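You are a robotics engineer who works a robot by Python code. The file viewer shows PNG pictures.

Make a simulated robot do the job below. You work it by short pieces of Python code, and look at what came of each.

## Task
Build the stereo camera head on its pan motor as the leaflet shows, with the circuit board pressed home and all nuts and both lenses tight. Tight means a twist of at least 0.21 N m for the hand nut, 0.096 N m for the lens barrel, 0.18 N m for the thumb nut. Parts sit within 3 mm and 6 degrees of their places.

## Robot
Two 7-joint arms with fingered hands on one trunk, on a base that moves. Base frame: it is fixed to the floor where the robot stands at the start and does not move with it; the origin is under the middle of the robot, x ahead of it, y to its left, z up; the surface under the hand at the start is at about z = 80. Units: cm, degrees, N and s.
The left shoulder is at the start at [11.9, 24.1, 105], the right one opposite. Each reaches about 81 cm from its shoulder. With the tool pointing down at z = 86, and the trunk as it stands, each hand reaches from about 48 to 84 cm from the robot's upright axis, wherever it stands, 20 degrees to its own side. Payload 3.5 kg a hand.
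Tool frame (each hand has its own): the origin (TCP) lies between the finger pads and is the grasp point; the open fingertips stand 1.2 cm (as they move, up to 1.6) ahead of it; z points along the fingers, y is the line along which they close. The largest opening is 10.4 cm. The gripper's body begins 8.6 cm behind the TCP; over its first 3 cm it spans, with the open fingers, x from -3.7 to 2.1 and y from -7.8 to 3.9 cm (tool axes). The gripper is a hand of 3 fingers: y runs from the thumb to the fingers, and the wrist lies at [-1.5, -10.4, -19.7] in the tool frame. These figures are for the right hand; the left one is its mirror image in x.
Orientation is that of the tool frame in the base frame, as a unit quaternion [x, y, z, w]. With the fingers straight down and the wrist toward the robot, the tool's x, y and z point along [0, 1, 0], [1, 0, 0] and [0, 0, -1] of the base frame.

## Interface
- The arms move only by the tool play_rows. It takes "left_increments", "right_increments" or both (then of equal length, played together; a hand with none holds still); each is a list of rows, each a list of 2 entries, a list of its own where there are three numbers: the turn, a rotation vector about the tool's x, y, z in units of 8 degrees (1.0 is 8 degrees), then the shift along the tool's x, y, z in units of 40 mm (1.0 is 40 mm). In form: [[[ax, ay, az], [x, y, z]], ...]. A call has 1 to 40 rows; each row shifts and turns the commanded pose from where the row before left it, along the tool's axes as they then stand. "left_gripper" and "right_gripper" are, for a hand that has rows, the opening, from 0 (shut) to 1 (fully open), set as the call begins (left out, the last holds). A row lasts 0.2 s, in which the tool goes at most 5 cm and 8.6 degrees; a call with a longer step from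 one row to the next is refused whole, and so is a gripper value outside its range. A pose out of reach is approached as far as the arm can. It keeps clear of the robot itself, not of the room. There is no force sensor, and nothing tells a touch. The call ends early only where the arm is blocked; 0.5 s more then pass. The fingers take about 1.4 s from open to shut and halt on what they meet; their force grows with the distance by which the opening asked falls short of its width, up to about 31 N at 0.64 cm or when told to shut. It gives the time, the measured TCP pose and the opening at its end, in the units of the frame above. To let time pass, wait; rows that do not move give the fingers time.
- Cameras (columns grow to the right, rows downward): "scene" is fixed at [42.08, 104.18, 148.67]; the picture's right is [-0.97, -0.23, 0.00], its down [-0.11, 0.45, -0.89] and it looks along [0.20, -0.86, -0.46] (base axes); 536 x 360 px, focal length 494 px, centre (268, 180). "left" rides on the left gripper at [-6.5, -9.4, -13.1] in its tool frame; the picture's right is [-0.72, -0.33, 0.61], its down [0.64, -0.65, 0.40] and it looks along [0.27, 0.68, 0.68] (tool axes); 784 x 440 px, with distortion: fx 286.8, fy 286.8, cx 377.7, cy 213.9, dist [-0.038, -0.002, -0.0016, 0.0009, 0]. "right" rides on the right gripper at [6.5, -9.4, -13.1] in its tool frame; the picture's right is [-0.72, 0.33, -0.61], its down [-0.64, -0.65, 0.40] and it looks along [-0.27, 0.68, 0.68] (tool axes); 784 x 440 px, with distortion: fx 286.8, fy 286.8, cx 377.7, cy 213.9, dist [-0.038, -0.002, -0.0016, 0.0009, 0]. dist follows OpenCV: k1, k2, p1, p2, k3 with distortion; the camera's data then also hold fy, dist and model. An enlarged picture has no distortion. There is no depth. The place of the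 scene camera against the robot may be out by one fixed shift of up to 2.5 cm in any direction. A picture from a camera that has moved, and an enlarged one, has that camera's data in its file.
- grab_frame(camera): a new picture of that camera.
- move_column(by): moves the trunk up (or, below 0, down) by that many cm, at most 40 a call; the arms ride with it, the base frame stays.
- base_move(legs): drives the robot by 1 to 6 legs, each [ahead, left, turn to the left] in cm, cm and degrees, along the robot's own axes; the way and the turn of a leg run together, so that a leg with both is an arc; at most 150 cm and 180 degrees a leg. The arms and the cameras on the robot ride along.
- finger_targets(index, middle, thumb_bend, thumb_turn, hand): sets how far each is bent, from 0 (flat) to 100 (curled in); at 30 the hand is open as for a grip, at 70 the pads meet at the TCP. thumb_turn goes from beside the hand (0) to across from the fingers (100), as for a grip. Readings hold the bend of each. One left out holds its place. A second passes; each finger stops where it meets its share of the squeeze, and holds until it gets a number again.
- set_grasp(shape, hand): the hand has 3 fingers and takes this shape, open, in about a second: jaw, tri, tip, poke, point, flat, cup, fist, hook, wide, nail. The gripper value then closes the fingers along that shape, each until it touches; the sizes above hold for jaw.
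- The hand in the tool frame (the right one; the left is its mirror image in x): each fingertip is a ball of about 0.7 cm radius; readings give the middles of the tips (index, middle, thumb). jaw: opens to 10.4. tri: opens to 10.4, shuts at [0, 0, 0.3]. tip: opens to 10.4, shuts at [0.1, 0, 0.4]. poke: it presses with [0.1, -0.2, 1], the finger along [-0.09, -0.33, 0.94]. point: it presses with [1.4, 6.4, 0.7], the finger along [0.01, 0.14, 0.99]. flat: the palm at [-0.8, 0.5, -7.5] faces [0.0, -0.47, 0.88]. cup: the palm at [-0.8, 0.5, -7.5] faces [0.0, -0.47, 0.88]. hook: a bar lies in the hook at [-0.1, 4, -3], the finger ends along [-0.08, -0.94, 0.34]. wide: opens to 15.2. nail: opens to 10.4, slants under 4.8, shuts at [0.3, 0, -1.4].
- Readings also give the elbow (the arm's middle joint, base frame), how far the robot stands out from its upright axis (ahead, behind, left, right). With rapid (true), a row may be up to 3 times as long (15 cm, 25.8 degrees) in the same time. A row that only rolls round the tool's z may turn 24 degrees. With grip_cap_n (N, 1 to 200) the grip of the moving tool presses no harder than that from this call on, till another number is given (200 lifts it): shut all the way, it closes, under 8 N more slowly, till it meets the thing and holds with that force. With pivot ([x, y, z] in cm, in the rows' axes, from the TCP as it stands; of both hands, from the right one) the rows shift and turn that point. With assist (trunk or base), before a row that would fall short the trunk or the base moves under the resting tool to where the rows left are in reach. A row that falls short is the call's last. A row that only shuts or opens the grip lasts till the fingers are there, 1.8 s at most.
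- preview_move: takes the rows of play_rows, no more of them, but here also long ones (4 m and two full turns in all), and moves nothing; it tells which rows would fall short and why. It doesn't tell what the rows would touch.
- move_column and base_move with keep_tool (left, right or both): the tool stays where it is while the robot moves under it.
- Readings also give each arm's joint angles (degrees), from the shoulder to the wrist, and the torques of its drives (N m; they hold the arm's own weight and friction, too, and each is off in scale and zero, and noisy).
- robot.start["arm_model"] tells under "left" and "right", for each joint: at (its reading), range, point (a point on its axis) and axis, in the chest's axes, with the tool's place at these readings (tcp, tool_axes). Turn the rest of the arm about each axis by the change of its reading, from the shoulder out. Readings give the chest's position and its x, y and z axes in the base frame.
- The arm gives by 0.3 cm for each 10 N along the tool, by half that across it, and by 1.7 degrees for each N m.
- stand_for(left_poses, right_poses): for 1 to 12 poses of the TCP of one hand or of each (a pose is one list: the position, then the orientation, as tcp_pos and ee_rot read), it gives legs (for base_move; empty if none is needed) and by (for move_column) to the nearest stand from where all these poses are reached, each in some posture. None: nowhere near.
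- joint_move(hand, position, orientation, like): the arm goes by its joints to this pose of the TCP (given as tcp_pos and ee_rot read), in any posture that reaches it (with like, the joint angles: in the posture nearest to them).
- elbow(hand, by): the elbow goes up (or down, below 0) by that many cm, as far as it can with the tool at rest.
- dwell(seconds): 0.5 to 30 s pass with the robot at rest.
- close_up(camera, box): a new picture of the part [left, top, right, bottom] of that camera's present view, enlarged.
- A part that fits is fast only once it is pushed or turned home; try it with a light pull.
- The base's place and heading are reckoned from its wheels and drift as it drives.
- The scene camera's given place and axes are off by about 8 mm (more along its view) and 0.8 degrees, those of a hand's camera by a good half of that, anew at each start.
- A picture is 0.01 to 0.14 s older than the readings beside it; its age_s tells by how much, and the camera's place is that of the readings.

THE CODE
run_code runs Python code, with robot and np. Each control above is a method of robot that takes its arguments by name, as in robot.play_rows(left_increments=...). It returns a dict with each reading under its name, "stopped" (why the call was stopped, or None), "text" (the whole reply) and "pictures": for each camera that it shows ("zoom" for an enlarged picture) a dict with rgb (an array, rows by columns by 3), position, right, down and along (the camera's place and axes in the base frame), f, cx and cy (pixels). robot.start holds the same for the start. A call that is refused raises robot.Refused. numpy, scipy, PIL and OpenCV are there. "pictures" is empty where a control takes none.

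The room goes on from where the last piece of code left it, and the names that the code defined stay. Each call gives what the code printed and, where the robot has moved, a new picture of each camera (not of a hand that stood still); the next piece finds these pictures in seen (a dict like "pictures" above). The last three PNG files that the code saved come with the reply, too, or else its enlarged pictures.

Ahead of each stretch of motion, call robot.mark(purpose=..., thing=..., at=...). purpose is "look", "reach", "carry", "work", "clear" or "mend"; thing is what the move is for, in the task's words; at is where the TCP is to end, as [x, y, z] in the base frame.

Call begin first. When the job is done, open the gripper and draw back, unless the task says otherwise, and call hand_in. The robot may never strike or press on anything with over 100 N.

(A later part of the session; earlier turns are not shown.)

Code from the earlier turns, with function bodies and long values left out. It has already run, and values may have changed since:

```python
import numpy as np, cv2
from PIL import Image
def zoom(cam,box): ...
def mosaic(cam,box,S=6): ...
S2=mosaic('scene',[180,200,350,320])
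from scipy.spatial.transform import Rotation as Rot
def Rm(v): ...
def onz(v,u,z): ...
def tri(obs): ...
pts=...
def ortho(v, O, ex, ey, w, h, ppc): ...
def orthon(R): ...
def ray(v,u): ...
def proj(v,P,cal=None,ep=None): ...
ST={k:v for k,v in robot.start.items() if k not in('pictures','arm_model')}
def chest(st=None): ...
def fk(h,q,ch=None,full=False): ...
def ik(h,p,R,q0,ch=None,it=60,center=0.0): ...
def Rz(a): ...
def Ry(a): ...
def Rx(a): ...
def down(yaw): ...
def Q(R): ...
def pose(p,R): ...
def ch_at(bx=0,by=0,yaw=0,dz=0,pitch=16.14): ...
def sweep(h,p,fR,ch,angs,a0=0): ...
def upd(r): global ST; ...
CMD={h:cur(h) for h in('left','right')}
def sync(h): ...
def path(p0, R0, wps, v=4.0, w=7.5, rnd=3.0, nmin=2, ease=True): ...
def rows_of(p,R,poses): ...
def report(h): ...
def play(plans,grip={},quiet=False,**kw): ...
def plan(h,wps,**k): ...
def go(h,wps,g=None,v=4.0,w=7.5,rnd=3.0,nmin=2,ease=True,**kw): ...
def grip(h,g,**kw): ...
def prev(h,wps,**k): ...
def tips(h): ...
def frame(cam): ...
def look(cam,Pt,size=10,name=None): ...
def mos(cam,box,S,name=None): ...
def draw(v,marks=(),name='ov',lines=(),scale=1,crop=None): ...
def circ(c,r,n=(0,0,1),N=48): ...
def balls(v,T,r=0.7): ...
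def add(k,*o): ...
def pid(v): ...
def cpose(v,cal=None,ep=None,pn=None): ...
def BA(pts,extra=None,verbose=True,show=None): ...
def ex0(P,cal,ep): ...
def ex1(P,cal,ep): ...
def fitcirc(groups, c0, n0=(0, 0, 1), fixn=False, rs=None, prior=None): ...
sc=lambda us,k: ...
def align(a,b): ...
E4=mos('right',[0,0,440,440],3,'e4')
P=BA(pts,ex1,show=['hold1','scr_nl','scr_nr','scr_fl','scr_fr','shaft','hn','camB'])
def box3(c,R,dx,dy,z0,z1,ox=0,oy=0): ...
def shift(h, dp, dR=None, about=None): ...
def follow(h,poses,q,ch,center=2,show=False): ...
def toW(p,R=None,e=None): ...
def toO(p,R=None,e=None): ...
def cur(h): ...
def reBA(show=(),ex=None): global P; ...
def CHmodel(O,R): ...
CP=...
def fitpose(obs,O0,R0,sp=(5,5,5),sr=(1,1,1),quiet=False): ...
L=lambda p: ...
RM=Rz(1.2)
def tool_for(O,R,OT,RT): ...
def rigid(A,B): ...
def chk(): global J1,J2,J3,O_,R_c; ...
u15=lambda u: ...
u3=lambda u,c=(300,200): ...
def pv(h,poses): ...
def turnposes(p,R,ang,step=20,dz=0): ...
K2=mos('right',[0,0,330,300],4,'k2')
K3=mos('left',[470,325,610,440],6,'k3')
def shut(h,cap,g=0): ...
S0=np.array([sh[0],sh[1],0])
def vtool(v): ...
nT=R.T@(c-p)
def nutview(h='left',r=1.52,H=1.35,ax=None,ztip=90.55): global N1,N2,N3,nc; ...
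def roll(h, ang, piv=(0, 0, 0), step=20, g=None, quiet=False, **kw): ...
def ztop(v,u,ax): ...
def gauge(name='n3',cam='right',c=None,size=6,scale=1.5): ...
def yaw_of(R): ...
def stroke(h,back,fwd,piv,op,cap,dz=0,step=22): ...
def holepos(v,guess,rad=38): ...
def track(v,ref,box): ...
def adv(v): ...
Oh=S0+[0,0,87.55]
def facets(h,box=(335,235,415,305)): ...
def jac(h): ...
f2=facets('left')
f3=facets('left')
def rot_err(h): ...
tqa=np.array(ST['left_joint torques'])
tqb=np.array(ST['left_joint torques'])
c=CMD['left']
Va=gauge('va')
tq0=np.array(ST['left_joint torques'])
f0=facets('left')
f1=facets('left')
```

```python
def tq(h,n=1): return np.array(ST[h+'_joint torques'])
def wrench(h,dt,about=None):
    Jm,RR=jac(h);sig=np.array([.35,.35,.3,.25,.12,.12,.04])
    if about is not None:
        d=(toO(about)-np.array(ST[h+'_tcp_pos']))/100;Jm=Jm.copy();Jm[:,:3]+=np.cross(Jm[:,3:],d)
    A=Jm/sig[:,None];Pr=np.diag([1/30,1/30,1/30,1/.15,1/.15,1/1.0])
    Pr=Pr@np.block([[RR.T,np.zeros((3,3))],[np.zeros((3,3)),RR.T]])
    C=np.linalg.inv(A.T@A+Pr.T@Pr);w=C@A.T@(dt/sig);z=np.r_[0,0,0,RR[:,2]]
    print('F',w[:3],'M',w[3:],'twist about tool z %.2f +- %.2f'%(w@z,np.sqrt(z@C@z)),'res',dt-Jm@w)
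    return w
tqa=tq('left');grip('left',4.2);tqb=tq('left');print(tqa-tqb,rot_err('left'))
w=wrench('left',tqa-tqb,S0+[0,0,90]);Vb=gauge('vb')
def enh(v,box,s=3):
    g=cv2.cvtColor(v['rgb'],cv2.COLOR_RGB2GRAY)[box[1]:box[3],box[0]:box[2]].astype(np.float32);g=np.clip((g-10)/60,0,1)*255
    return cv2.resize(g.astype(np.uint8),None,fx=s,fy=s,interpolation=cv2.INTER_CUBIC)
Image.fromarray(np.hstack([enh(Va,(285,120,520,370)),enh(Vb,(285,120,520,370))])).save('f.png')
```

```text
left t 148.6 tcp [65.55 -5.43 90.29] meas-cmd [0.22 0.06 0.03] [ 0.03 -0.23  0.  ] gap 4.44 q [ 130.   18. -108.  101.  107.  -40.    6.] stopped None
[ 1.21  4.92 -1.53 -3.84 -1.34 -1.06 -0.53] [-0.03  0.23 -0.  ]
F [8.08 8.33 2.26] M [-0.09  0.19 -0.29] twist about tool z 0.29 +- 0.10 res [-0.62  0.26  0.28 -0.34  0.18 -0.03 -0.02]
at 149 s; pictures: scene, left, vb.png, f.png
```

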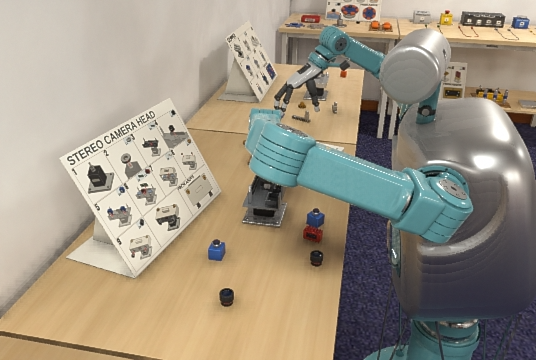

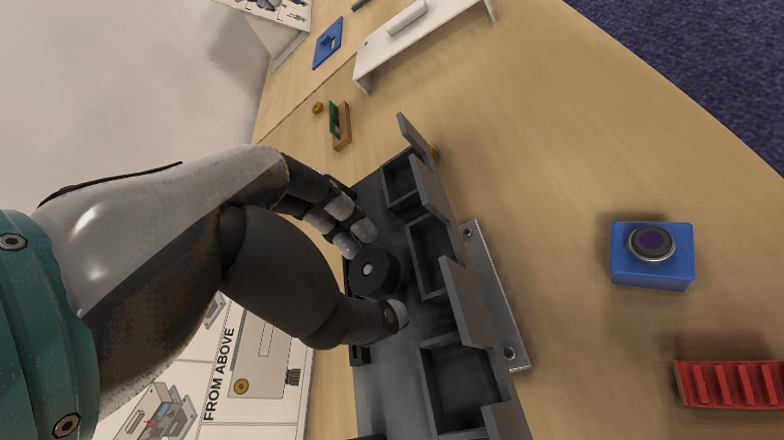

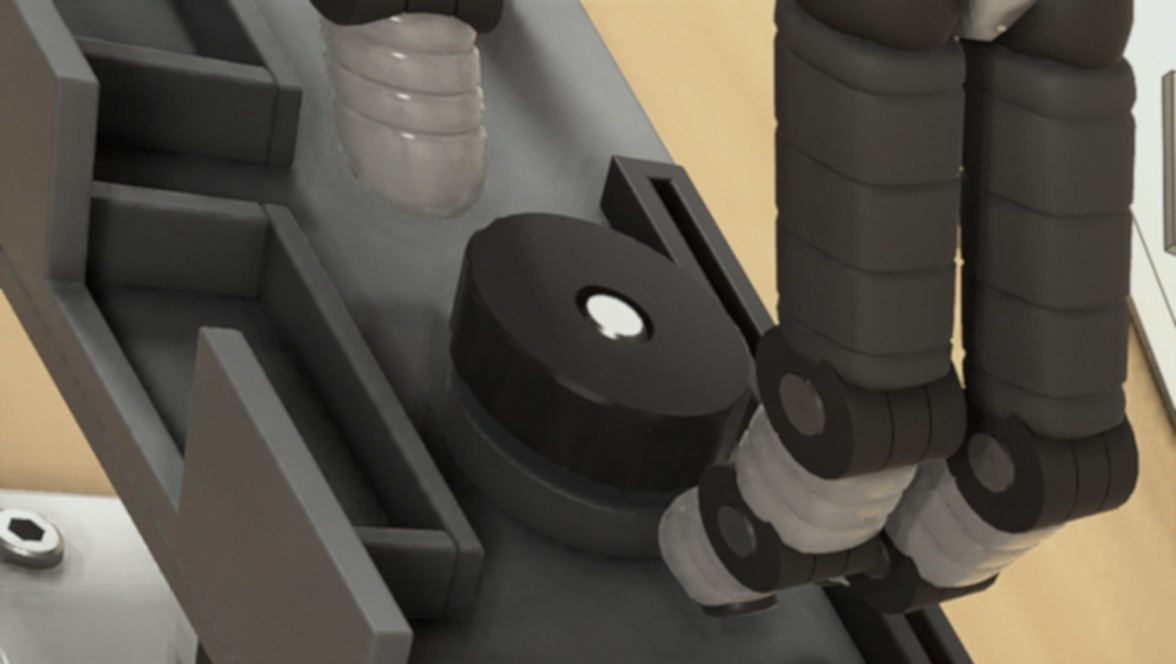

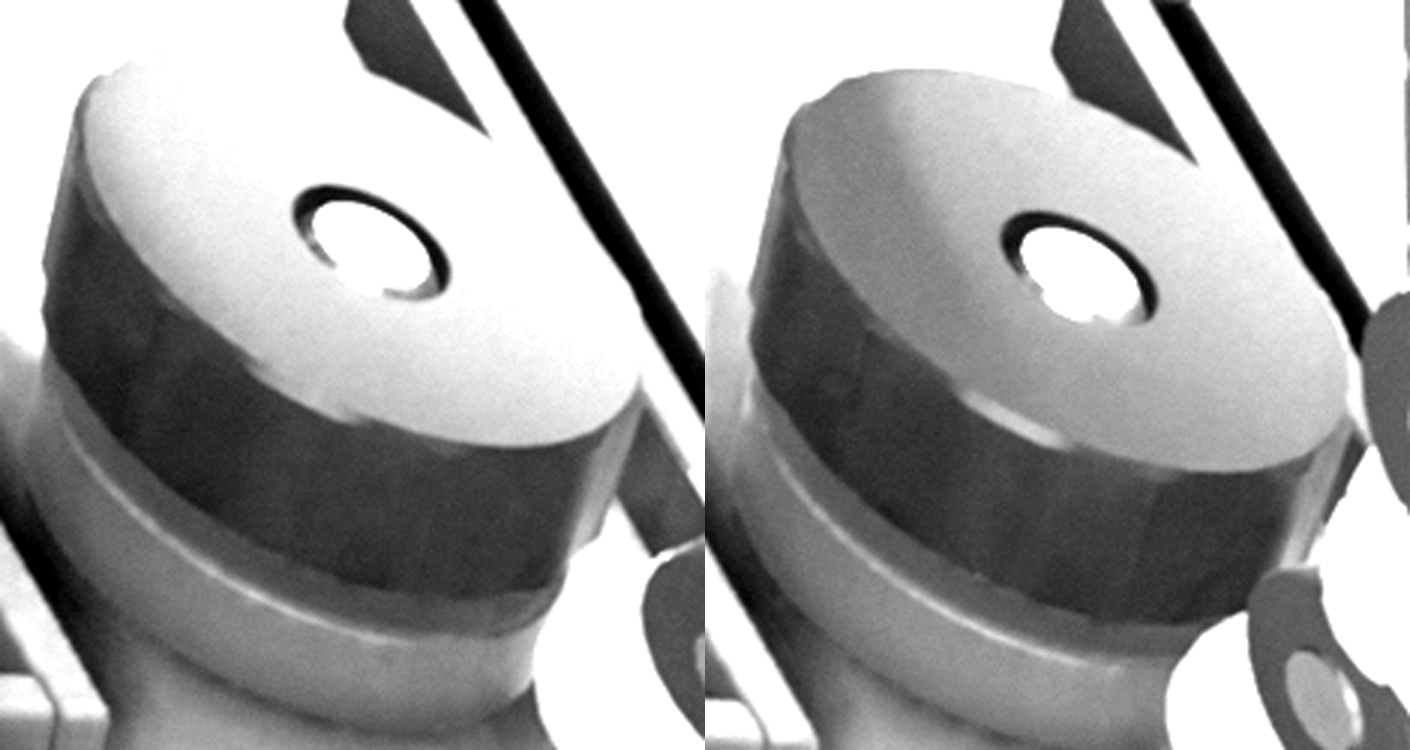

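```python
def jacq(h,q):
    pp,RR,J=fk(h,q,full=True);return np.array([np.r_[np.cross(a,pp-o)/100,a] for o,a in J]),RR
sv=dict(ST);ST['left_joint angles']=[112,-12,-87,38,127,-111,-111];ST['left_tcp_pos']=[65.5,-5.2,90.5]
wrench('left',np.array([0.35,-1.04,-0.51,1.53,0.31,-1.1,-0.04]));ST.update(sv)
c=CMD['left'];piv2=np.array([-0.05,-0.15,0]);ax=c[0]+c[1]@np.array([nT[0],nT[1],0])
R2_=Rz(23)@c[1];go('left',[(ax-R2_@piv2,R2_)])
shut('left',17);tq0=tq('left');f0=facets('left')
for a in(16,16):
    roll('left',a,piv2,step=6);print(tq('left'),rot_err('left'),ST['left_fingertips'])
f1=facets('left');tqa=tq('left')
Image.fromarray(np.hstack([f0,f1])).save('f.png')
```

```text
F [-4.71  2.05  0.97] M [ 0.18 -0.18 -0.37] twist about tool z 0.37 +- 0.08 res [ 0.46 -0.06 -0.45  0.4  -0.03  0.05  0.01]
left t 150.0 tcp [65.71 -5.45 90.34] meas-cmd [ 0.11 -0.03  0.08] [0.   0.   0.22] gap 4.25 q [ 142.   13. -119.  108.   90.  -35.   50.] stopped None
left t 151.3 tcp [65.73 -5.47 90.33] meas-cmd [ 0.13 -0.05  0.07] [0.   0.   0.11] gap 2.34 q [ 142.   13. -119.  108.   89.  -35.   50.] stopped None
[[-0.66, 1.89, 0.39], [1.12, 1.66, 0.42], [-0.02, -2.08, 0.32]]
left t 152.5 tcp [65.97 -5.38 90.32] meas-cmd [0.4  0.07 0.06] [-0.15 -0.38  0.58] gap 2.05 q [ 134.   17. -112.  103.  101.  -36.   19.] stopped None
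[10.63  0.38  7.    0.02  0.58  0.77 -0.05] [-0.3   0.29 -0.58] [[-0.57, 1.91, 0.46], [1.14, 1.47, 0.41], [-0.29, -2.07, 0.34]]
left t 153.7 tcp [65.68 -5.58 90.25] meas-cmd [ 0.15 -0.1  -0.01] [ 0.02 -0.23  0.36] gap 2.02 q [ 125.   18. -104.   97.  113.  -44.  -10.] stopped None
[10.83  0.16  6.06 -0.49  0.24  0.18 -0.23] [-0.02  0.23 -0.36] [[-0.73, 1.78, 0.54], [1.11, 1.64, 0.45], [-0.19, -2.07, 0.26]]
at 154 s; pictures: scene, left, f.png
```

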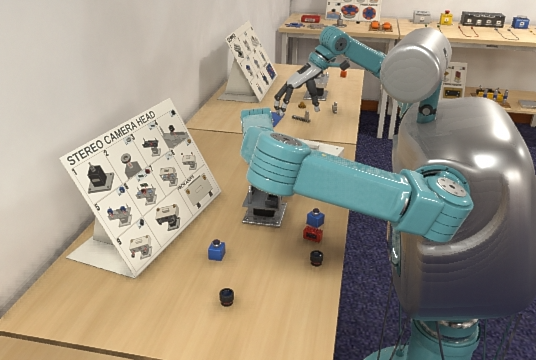

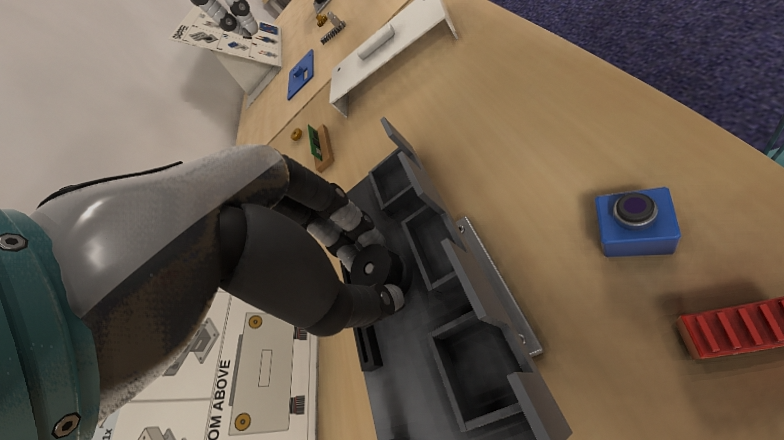

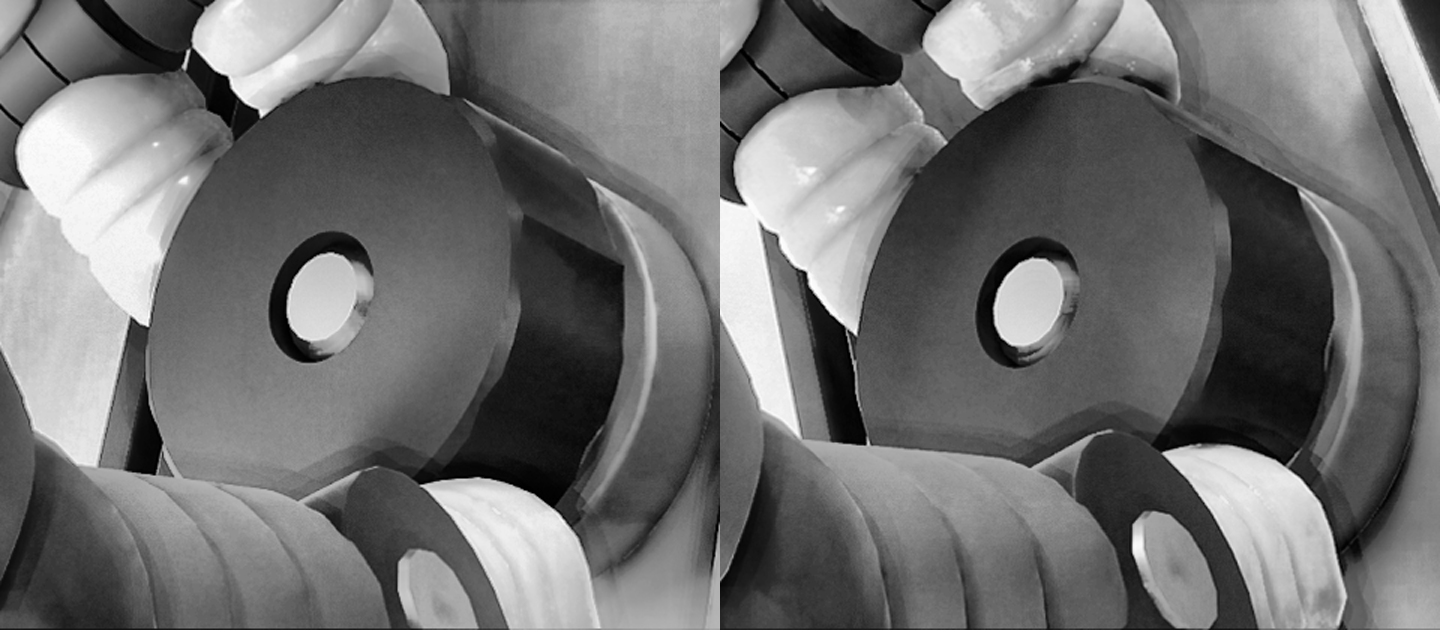

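```python
robot.mark(purpose='clear',thing='hand nut',at=[65.6,-5.5,97])
grip('left',4.4);tqb=tq('left');print(tqa-tqb,rot_err('left'))
w=wrench('left',tqa-tqb,S0+[0,0,90]);Vc=gauge('vb')
Image.fromarray(np.hstack([enh(Vb,(285,120,520,370)),enh(Vc,(285,120,520,370))])).save('f.png')
X1=mos('left',[570,160,784,400],5,'x1')
```

```text
left t 155.1 tcp [65.76 -5.59 90.15] meas-cmd [ 0.23 -0.11 -0.11] [ 0.24 -0.21  0.  ] gap 4.43 q [ 125.   18. -104.   96.  113.  -44.  -10.] stopped None
[-1.35 -0.94 -0.54  0.82  0.16 -0.42 -0.25] [ 0.21  0.24 -0.  ]
F [-1.01 -0.01 -2.26] M [ 0.02  0.07 -0.38] twist about tool z 0.38 +- 0.10 res [-0.27 -0.08  0.2  -0.2   0.04 -0.06 -0.  ]
at 155 s; pictures: scene, left, vb.png, f.png, x1.png
```

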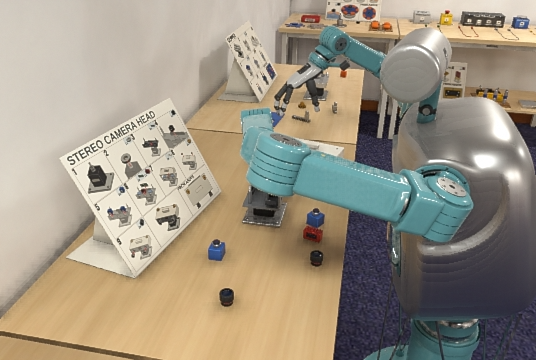

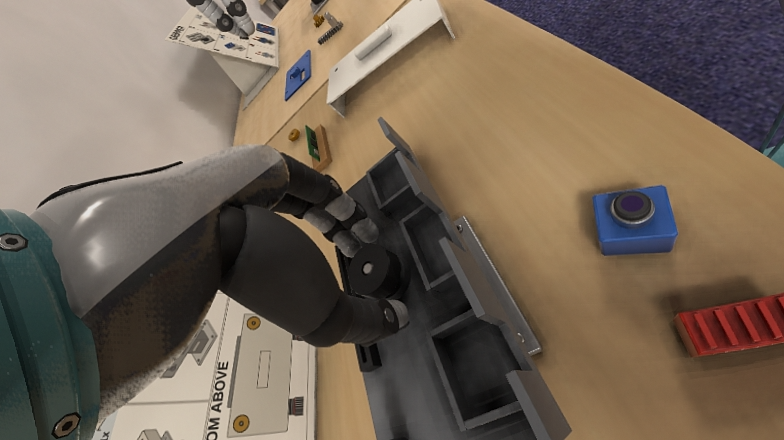

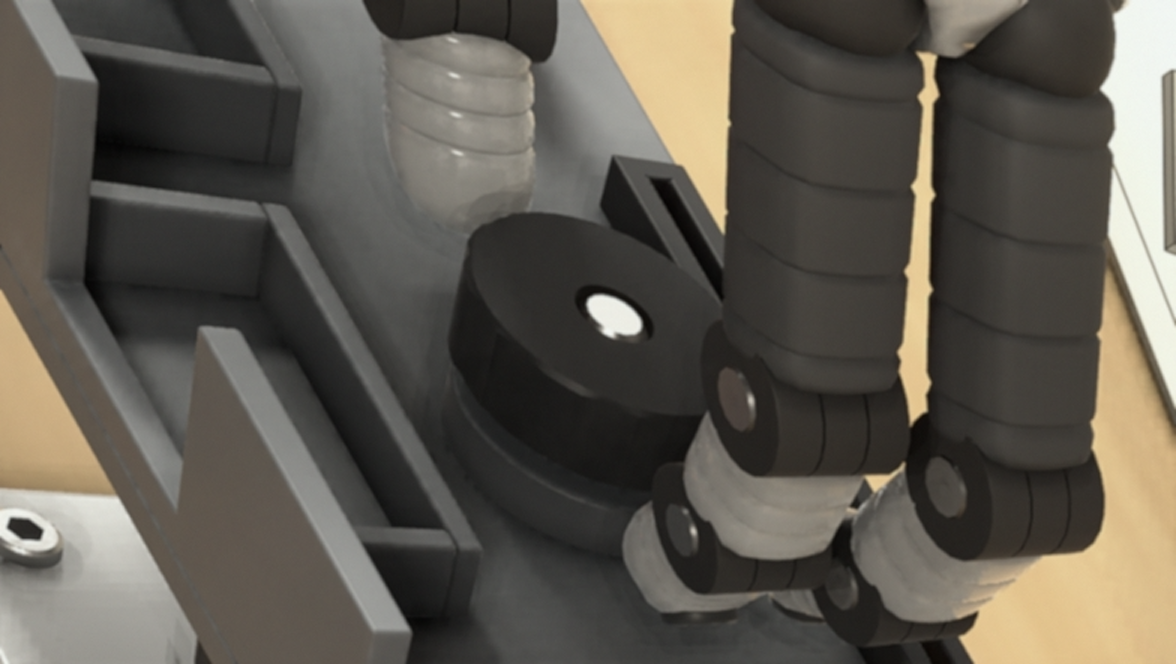

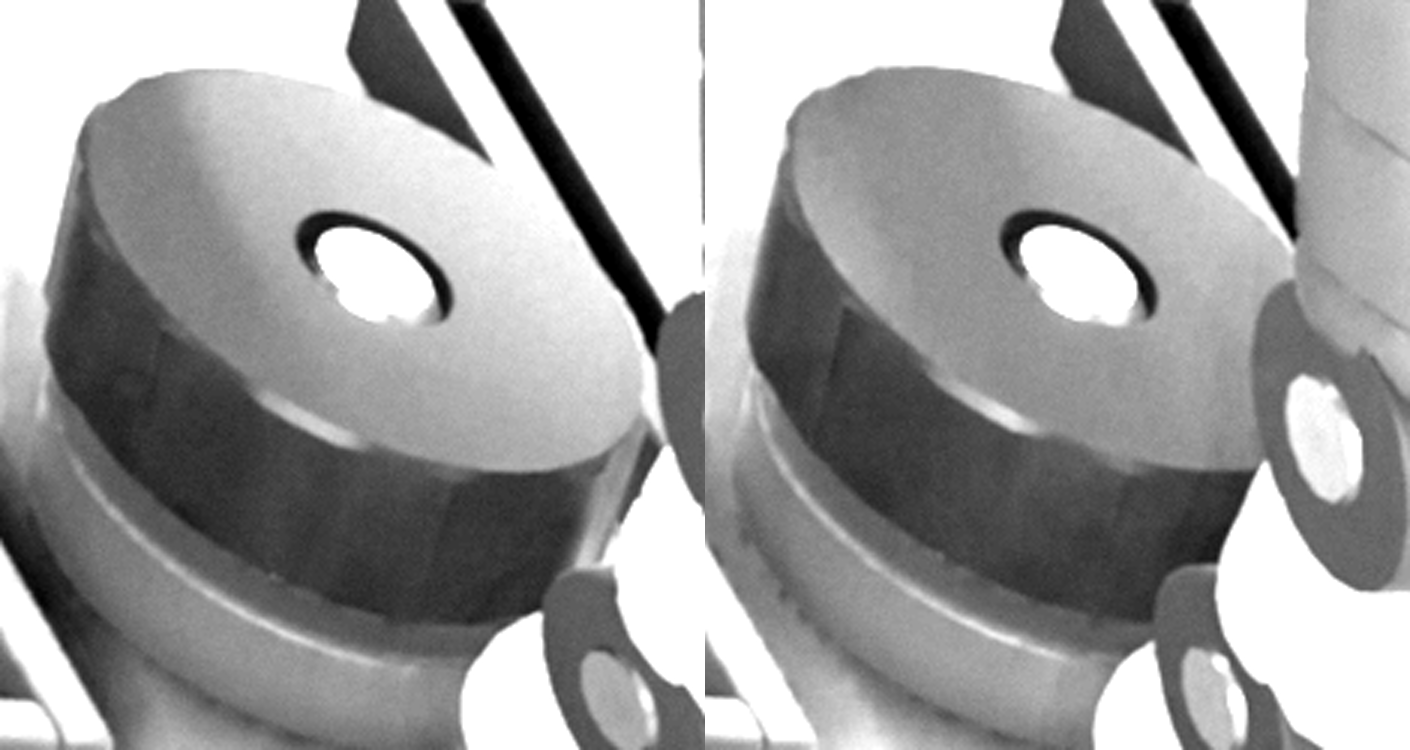

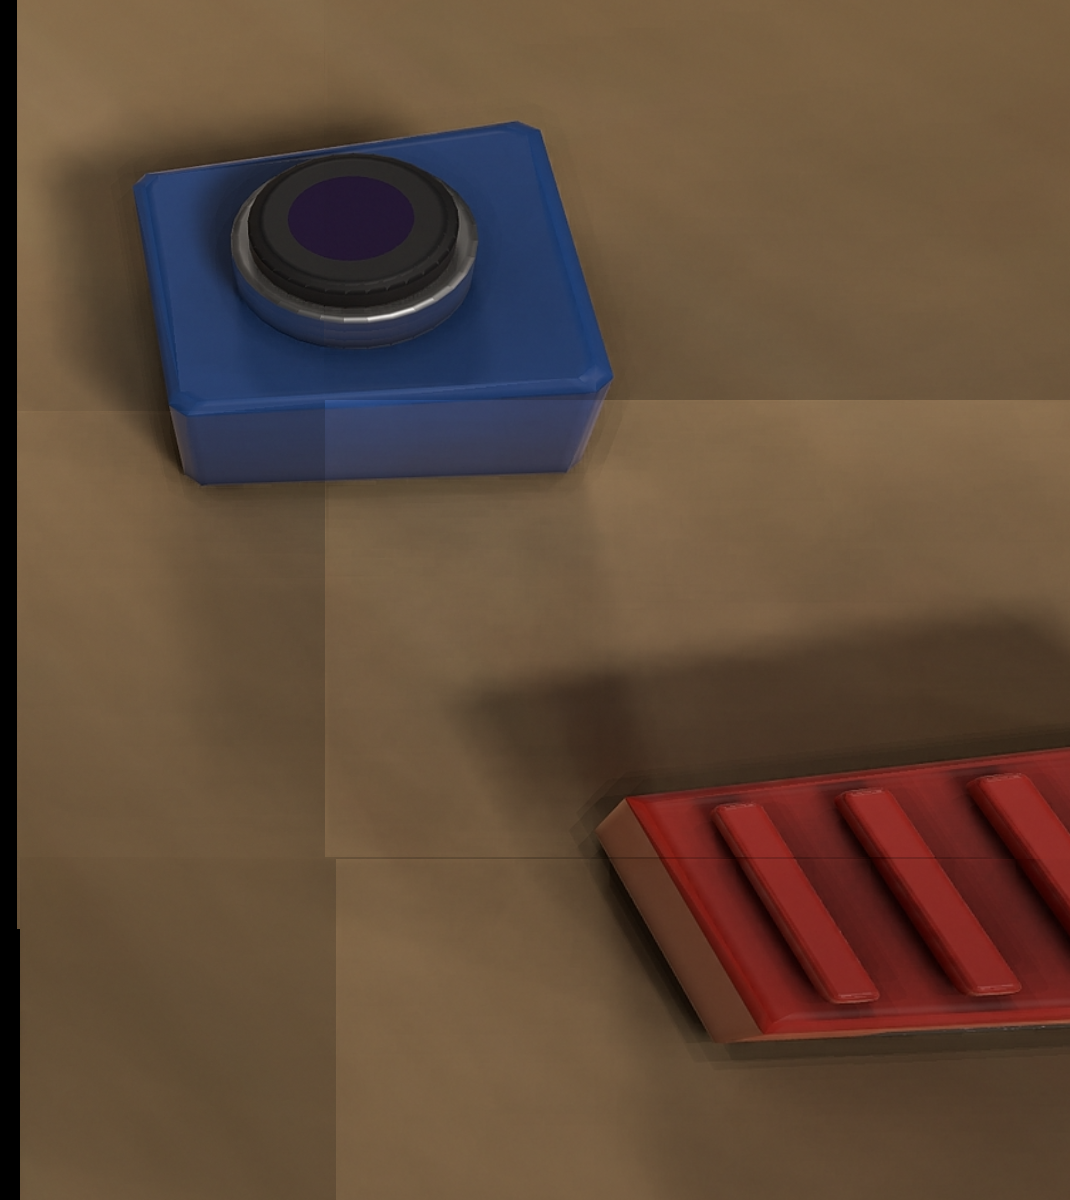

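```python
add('camA',(X1,(351,218)))
zt=82.75
ca=np.array([onz(X1,u,zt) for u in[(131,175),(537,118),(616,388),(172,416)]]);print(ca,[np.linalg.norm(ca[i]-ca[(i+1)%4]) for i in range(4)],ca.mean(0),tri(pts['camA']))
cb_=np.array([onz(K3,u,zt) for u in[(245,82),(757,422),(57,432)]]);print(cb_,np.linalg.norm(cb_[0]-cb_[1]),np.linalg.norm(cb_[0]-cb_[2]))
def CAMmodel(O,R,W=3.6,H=3.2,D=2.8):
    # O: middle of the back face; R columns: W, H, mount axis
    return [box3(O,R,W,H,0,D),circ(O+R[:,2]*(D+0.7),1.0,R[:,2]),circ(O+R[:,2]*4.2,0.8,R[:,2])]
dA=(ca[1]-ca[0])+(ca[2]-ca[3]);yA=np.degrees(np.arctan2(dA[1],dA[0]));dB=cb_[1]-cb_[0];yB=np.degrees(np.arctan2(dB[1],dB[0]));print(yA,yB)
OA=np.array([P['camA'][0],P['camA'][1],80.0]);OB=np.array([P['camB'][0],P['camB'][1],80.0]);print(OA,OB)
a=draw(S2,[],None,CAMmodel(OA,Rz(yA))+CAMmodel(OB,Rz(yB)),scale=2)
Image.fromarray(np.hstack([a[60:400,1450:1800],a[430:770,280:630]])).resize((1400,680)).save('x2.png')
draw(E4,[],'x3',CAMmodel(OB,Rz(yB)),scale=3,crop=[1300,500,2100,1200]);draw(K2,[],'x4',CAMmodel(OA,Rz(yA)),scale=2,crop=[0,400,600,1100]);
```

```text
[[52.87 -6.37 82.75]
 [49.69 -4.69 82.75]
 [51.18 -1.88 82.75]
 [54.36 -3.53 82.75]] [np.float64(3.60112205140785), np.float64(3.1739305607876775), np.float64(3.5834210369844346), np.float64(3.205921378131306)] [52.02 -4.12 82.75] (array([52.03, -4.04, 84.2 ]), [0.011778857901904555, 0.02653359566551761, 0.025855620032102015, 0.05735101715046982])
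[[74.13 17.35 82.75]
 [74.2  13.76 82.75]
 [70.95 17.28 82.75]] 3.590767176927997 3.1789608196285446
152.3981800798533 -88.94681050981391
[52.03 -4.01 80.  ] [72.56 15.48 80.  ]
at 155 s; pictures: x2.png, x3.png, x4.png
```

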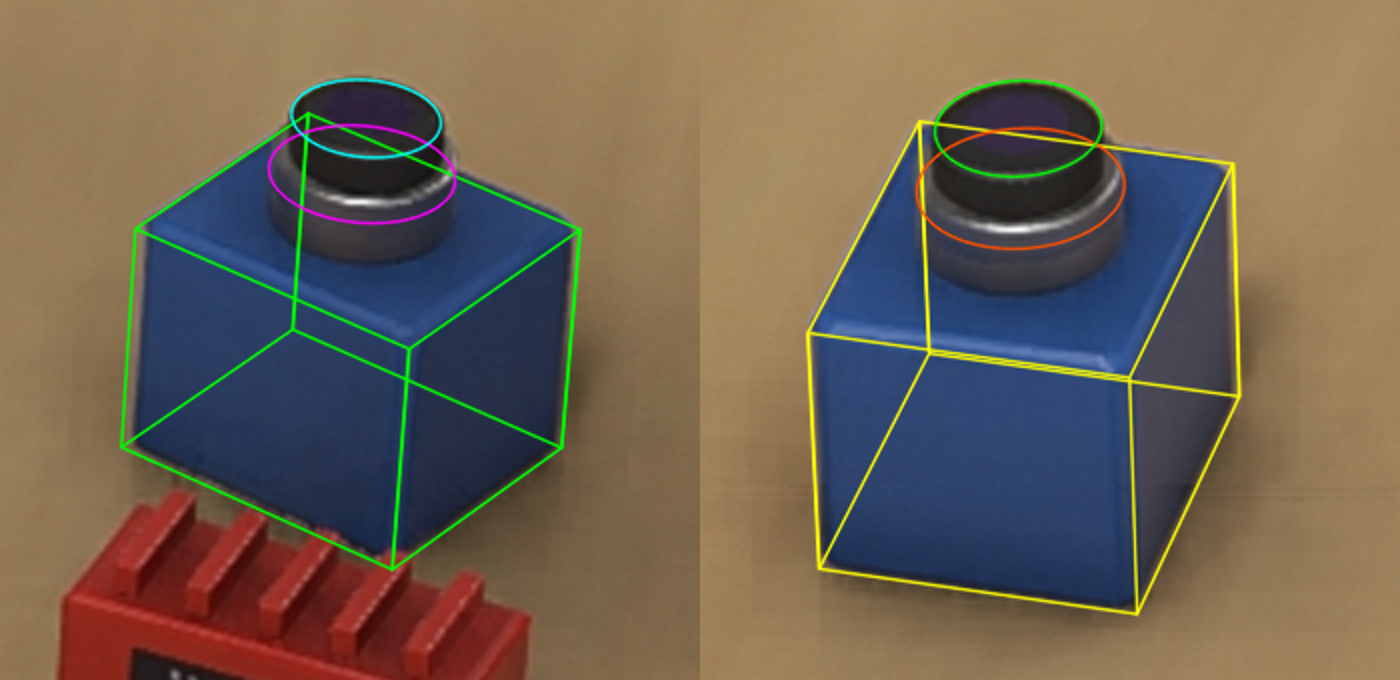

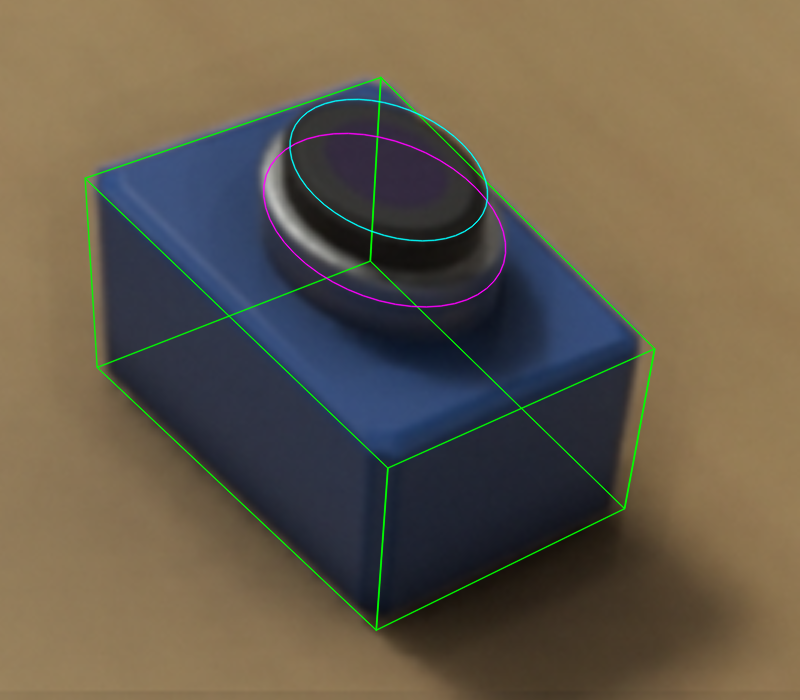

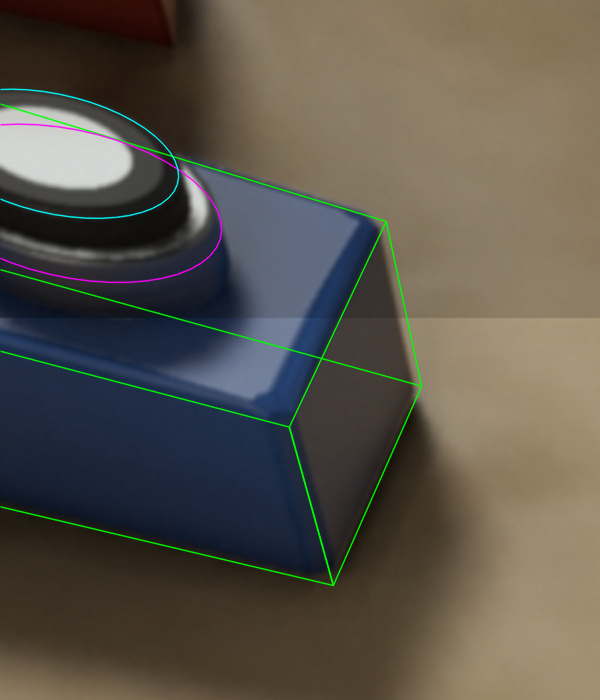

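```python
c=CMD['left']
robot.mark(purpose='reach',thing='camera module',at=[73.1,15.5,81.6])
go('left',[(c[0]+[0,0,5.5],c[1]),([70,13,97],down(-89))])
r=upd(robot.set_grasp(shape='tip',hand='left'));print(ST['left_fingertips'],ST['left_finger_gap'])
RB0=Rz(yB+90)   # frame of the standing camera: x toward its future top, y along its width
Pp=OB+RB0@[0.5,0,1.45];E=OB+RB0@[-1.6,0,0]
def lean(a,Rb=RB0): return Rb@Ry(a)@down(-90)
for al in(30,25):
    ps=[(Pp+[0,0,4],lean(al)),(Pp,lean(al))]+[(E+RB0@Ry(-f)@RB0.T@(Pp-E)+[0,0,0.4],lean(al-f)) for f in(20,40,60,78)]+[(E+RB0@[-1.35,0,2.4],lean(0)),(E+[-1.35,0,15],lean(0)),(S0+[-3.2,6.5,95],lean(0)),(S0+[-3.2,6.5,90.5],lean(0))]
    pv('left',ps)
```

```text
left t 157.0 tcp [70.18 13.   97.09] meas-cmd [ 0.18 -0.    0.09] [-0.23 -0.23  0.32] gap 4.46 q [125.  42. -94.  89. 128. -70. -44.] stopped None
[[-0.05, 5.89, 0.22], [0.86, -0.3, -4.34], [-0.05, -5.9, 0.16]] 9.25
every row is in reach
every row is in reach
at 158 s; pictures: scene, left
```

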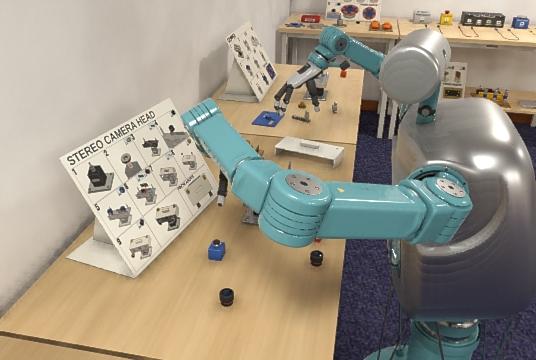

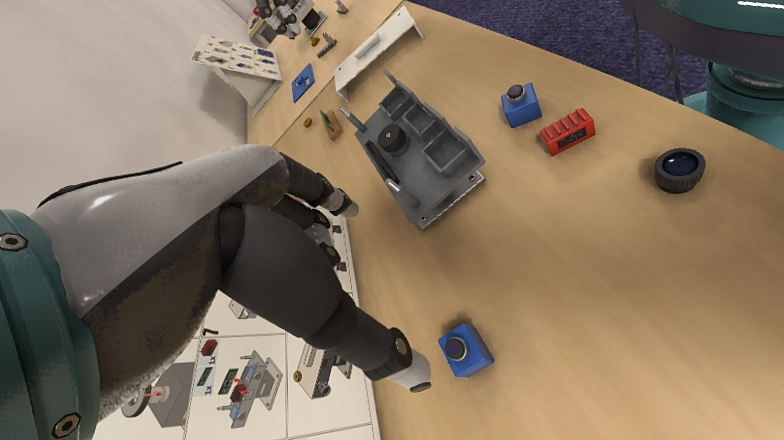

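```python
import inspect
vs=frame('scene'); vl=frame('left'); vr=frame('right')
print(cur('left'), cur('right'))
print(OB, yB, Pp, E)
from PIL import Image
Image.fromarray(vs['rgb']).resize((1072,720)).save('s.png')
Image.fromarray(vl['rgb']).resize((1176,660)).save('l.png')
Image.fromarray(vr['rgb']).resize((1176,660)).save('r.png')
```

```text
(array([70.13, 12.88, 97.06]), array([[ 1.  ,  0.02,  0.  ],
       [ 0.02, -1.  , -0.  ],
       [ 0.  ,  0.  , -1.  ]])) (array([ 62.16, -32.79, 100.08]), array([[-0.47,  0.88, -0.  ],
       [ 0.88,  0.47, -0.  ],
       [-0.  , -0.01, -1.  ]]))
[72.56 15.48 80.  ] -88.94681050981391 [73.06 15.49 81.45] [70.96 15.45 80.  ]
at 161 s; pictures: s.png, l.png, r.png
```

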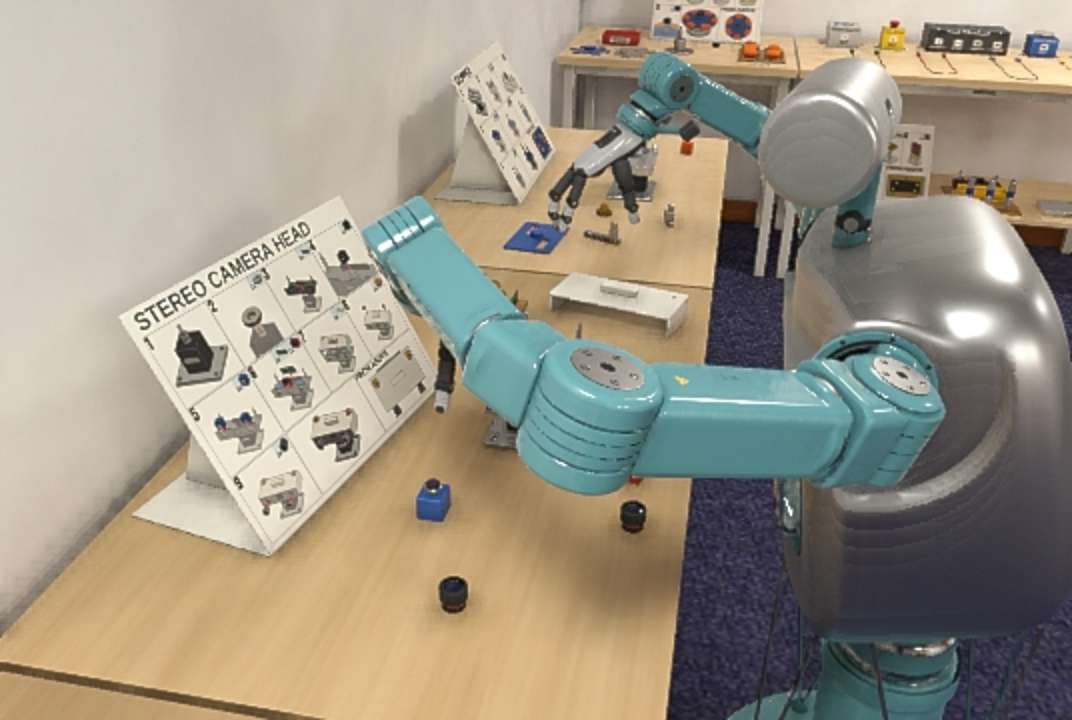

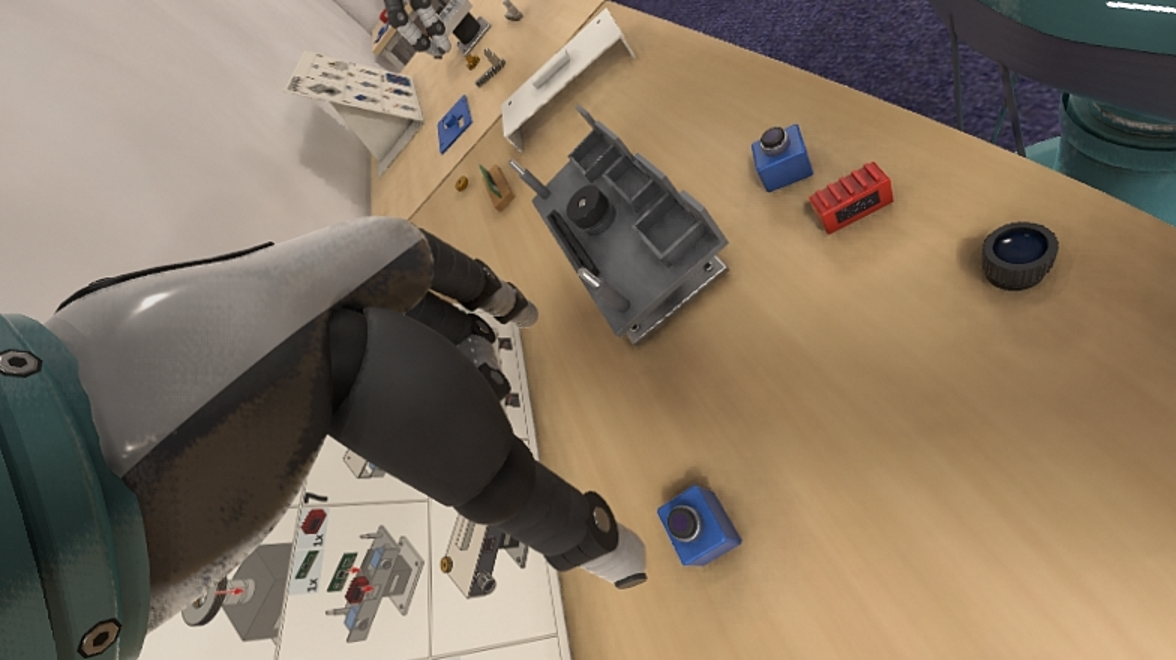

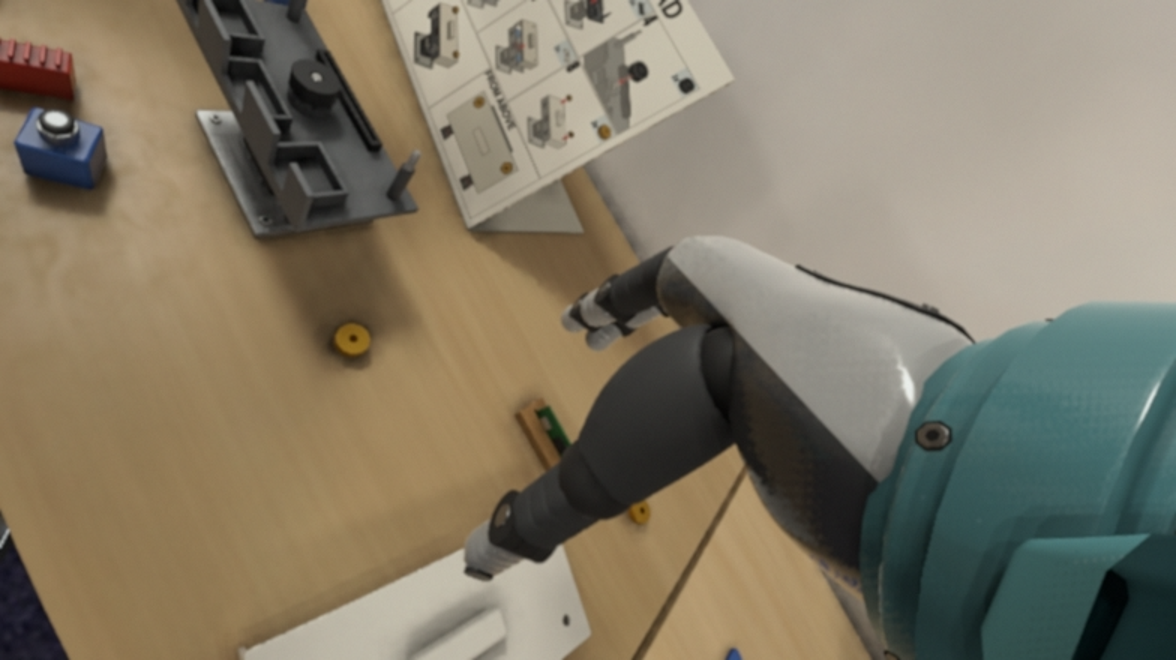

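```python
print(tips('left'))
RcB=RB0
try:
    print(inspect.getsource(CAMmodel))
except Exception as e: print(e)
m=CAMmodel(OB,Rz(yB))
print(type(m), len(m), np.array(m[0]).shape)
v=look('left',OB+[0,0,1.5],10)
print(v.keys())
draw(v,lines=CAMmodel(OB,Rz(yB)),name='a')
v2=look('left',Oh+[0,0,2],26)
draw(v2,lines=CHmodel(Oh,RM),name='b')
v3=look('right',Oh+[0,-2,2],24)
draw(v3,lines=CHmodel(Oh,RM),name='c')
print(CP)
```

```text
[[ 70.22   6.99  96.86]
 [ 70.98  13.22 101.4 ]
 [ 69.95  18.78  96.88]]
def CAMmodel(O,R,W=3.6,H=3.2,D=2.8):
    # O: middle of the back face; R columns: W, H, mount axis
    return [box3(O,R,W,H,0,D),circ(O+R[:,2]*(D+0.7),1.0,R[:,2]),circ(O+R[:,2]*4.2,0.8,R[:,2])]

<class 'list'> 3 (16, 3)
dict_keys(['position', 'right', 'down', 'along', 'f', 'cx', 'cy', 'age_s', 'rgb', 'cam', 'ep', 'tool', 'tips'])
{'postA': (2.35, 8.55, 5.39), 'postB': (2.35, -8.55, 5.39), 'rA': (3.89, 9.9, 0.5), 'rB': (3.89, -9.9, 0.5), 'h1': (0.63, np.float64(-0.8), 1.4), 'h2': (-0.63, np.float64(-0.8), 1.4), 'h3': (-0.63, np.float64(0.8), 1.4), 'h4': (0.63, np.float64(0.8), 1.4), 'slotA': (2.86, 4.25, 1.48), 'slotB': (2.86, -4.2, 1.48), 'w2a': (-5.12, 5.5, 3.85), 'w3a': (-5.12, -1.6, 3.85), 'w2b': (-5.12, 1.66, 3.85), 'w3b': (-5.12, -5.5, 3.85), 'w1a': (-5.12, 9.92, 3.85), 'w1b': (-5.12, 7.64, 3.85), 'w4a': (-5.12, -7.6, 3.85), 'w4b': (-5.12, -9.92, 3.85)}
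at 164 s; pictures: a.png, b.png, c.png
```

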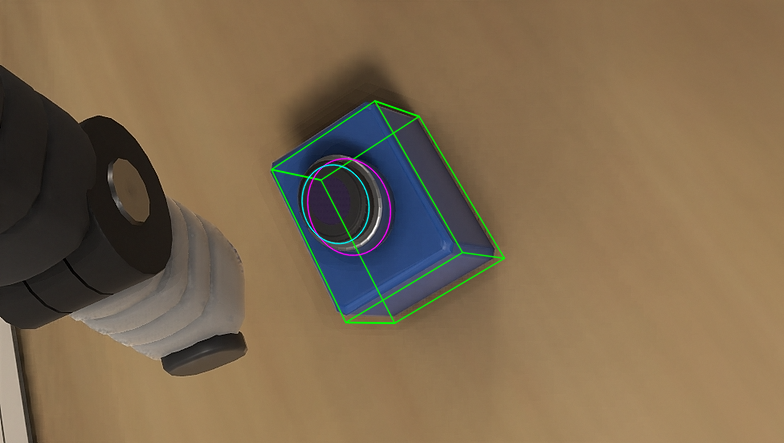

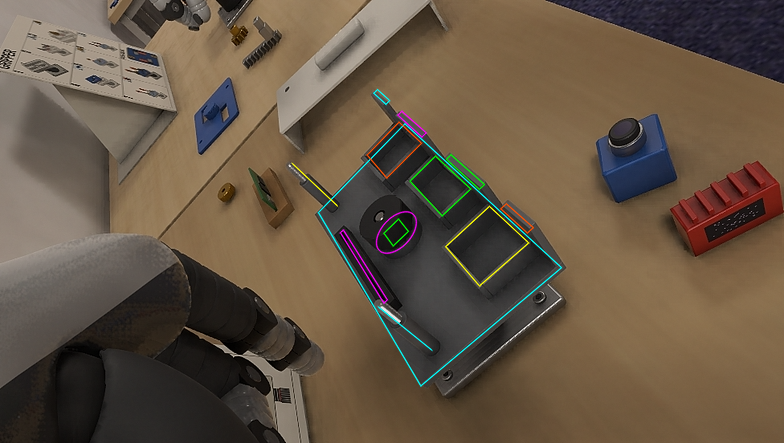

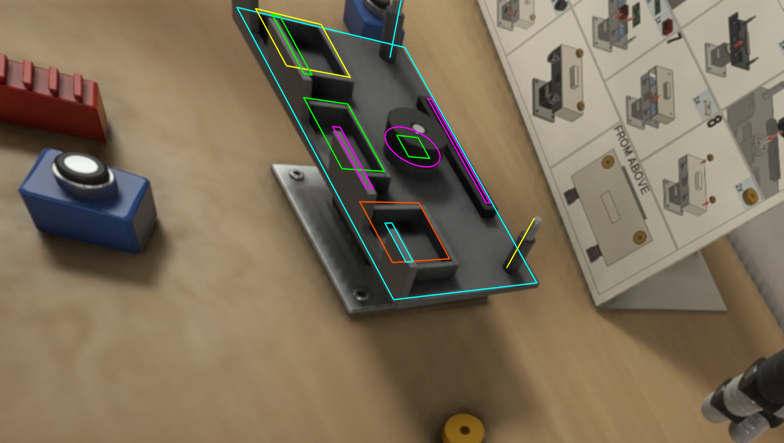

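```python
a0=30
Rg=lean(a0)
tipoff=np.array([-0.15,0,0.3])
pg=Pp-Rg@tipoff
off=cur('left')[0]-CMD['left'][0]
print(off, CMD['left'][0], pg)
robot.mark(purpose='reach',thing='camera module',at=pg.tolist())
pre=pg-Rg[:,2]*2.0
ps=plan('left',[(pg-Rg[:,2]*6,Rg),(pre,Rg)],v=3.5,w=7.5,rnd=3.0,nmin=2,ease=True)
pv('left',ps)
r=play({'left':ps},{'left':6.0})
print(ST['left_fingertips'],tips('left'))
v=look('left',OB+[0,0,1.5],12)
draw(v,lines=CAMmodel(OB,Rz(yB))+balls(v,tips('left')),name='a')
v2=look('scene',OB+[0,0,1.5],14)
draw(v2,lines=CAMmodel(OB,Rz(yB))+balls(v2,tips('left')),name='b')
```

```text
[ 0.13 -0.12  0.06] [70. 13. 97.] [73.34 15.49 81.63]
left hand would fall short: row 5 (row 5: the arm is stretched; short by 0.9 cm and 2.0 degrees; another posture of the arm reaches the last pose; with assist the robot looks for a place from which the rows are in reach)
left t 165.6 tcp [75.54 15.25 87.43] meas-cmd [ 1.2  -0.26  4.06] [-0.21 -2.46  0.26] gap 6.0 q [ 106.    9.  -95.   14.  137. -107.  -68.] stopped None
[[0.01, 3.58, 0.4], [0.81, -0.25, -4.72], [-0.05, -3.8, 0.29]] [[75.45 11.67 87.09]
 [78.44 15.59 91.24]
 [75.28 19.05 87.18]]
at 166 s; pictures: scene, left, a.png, b.png
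```

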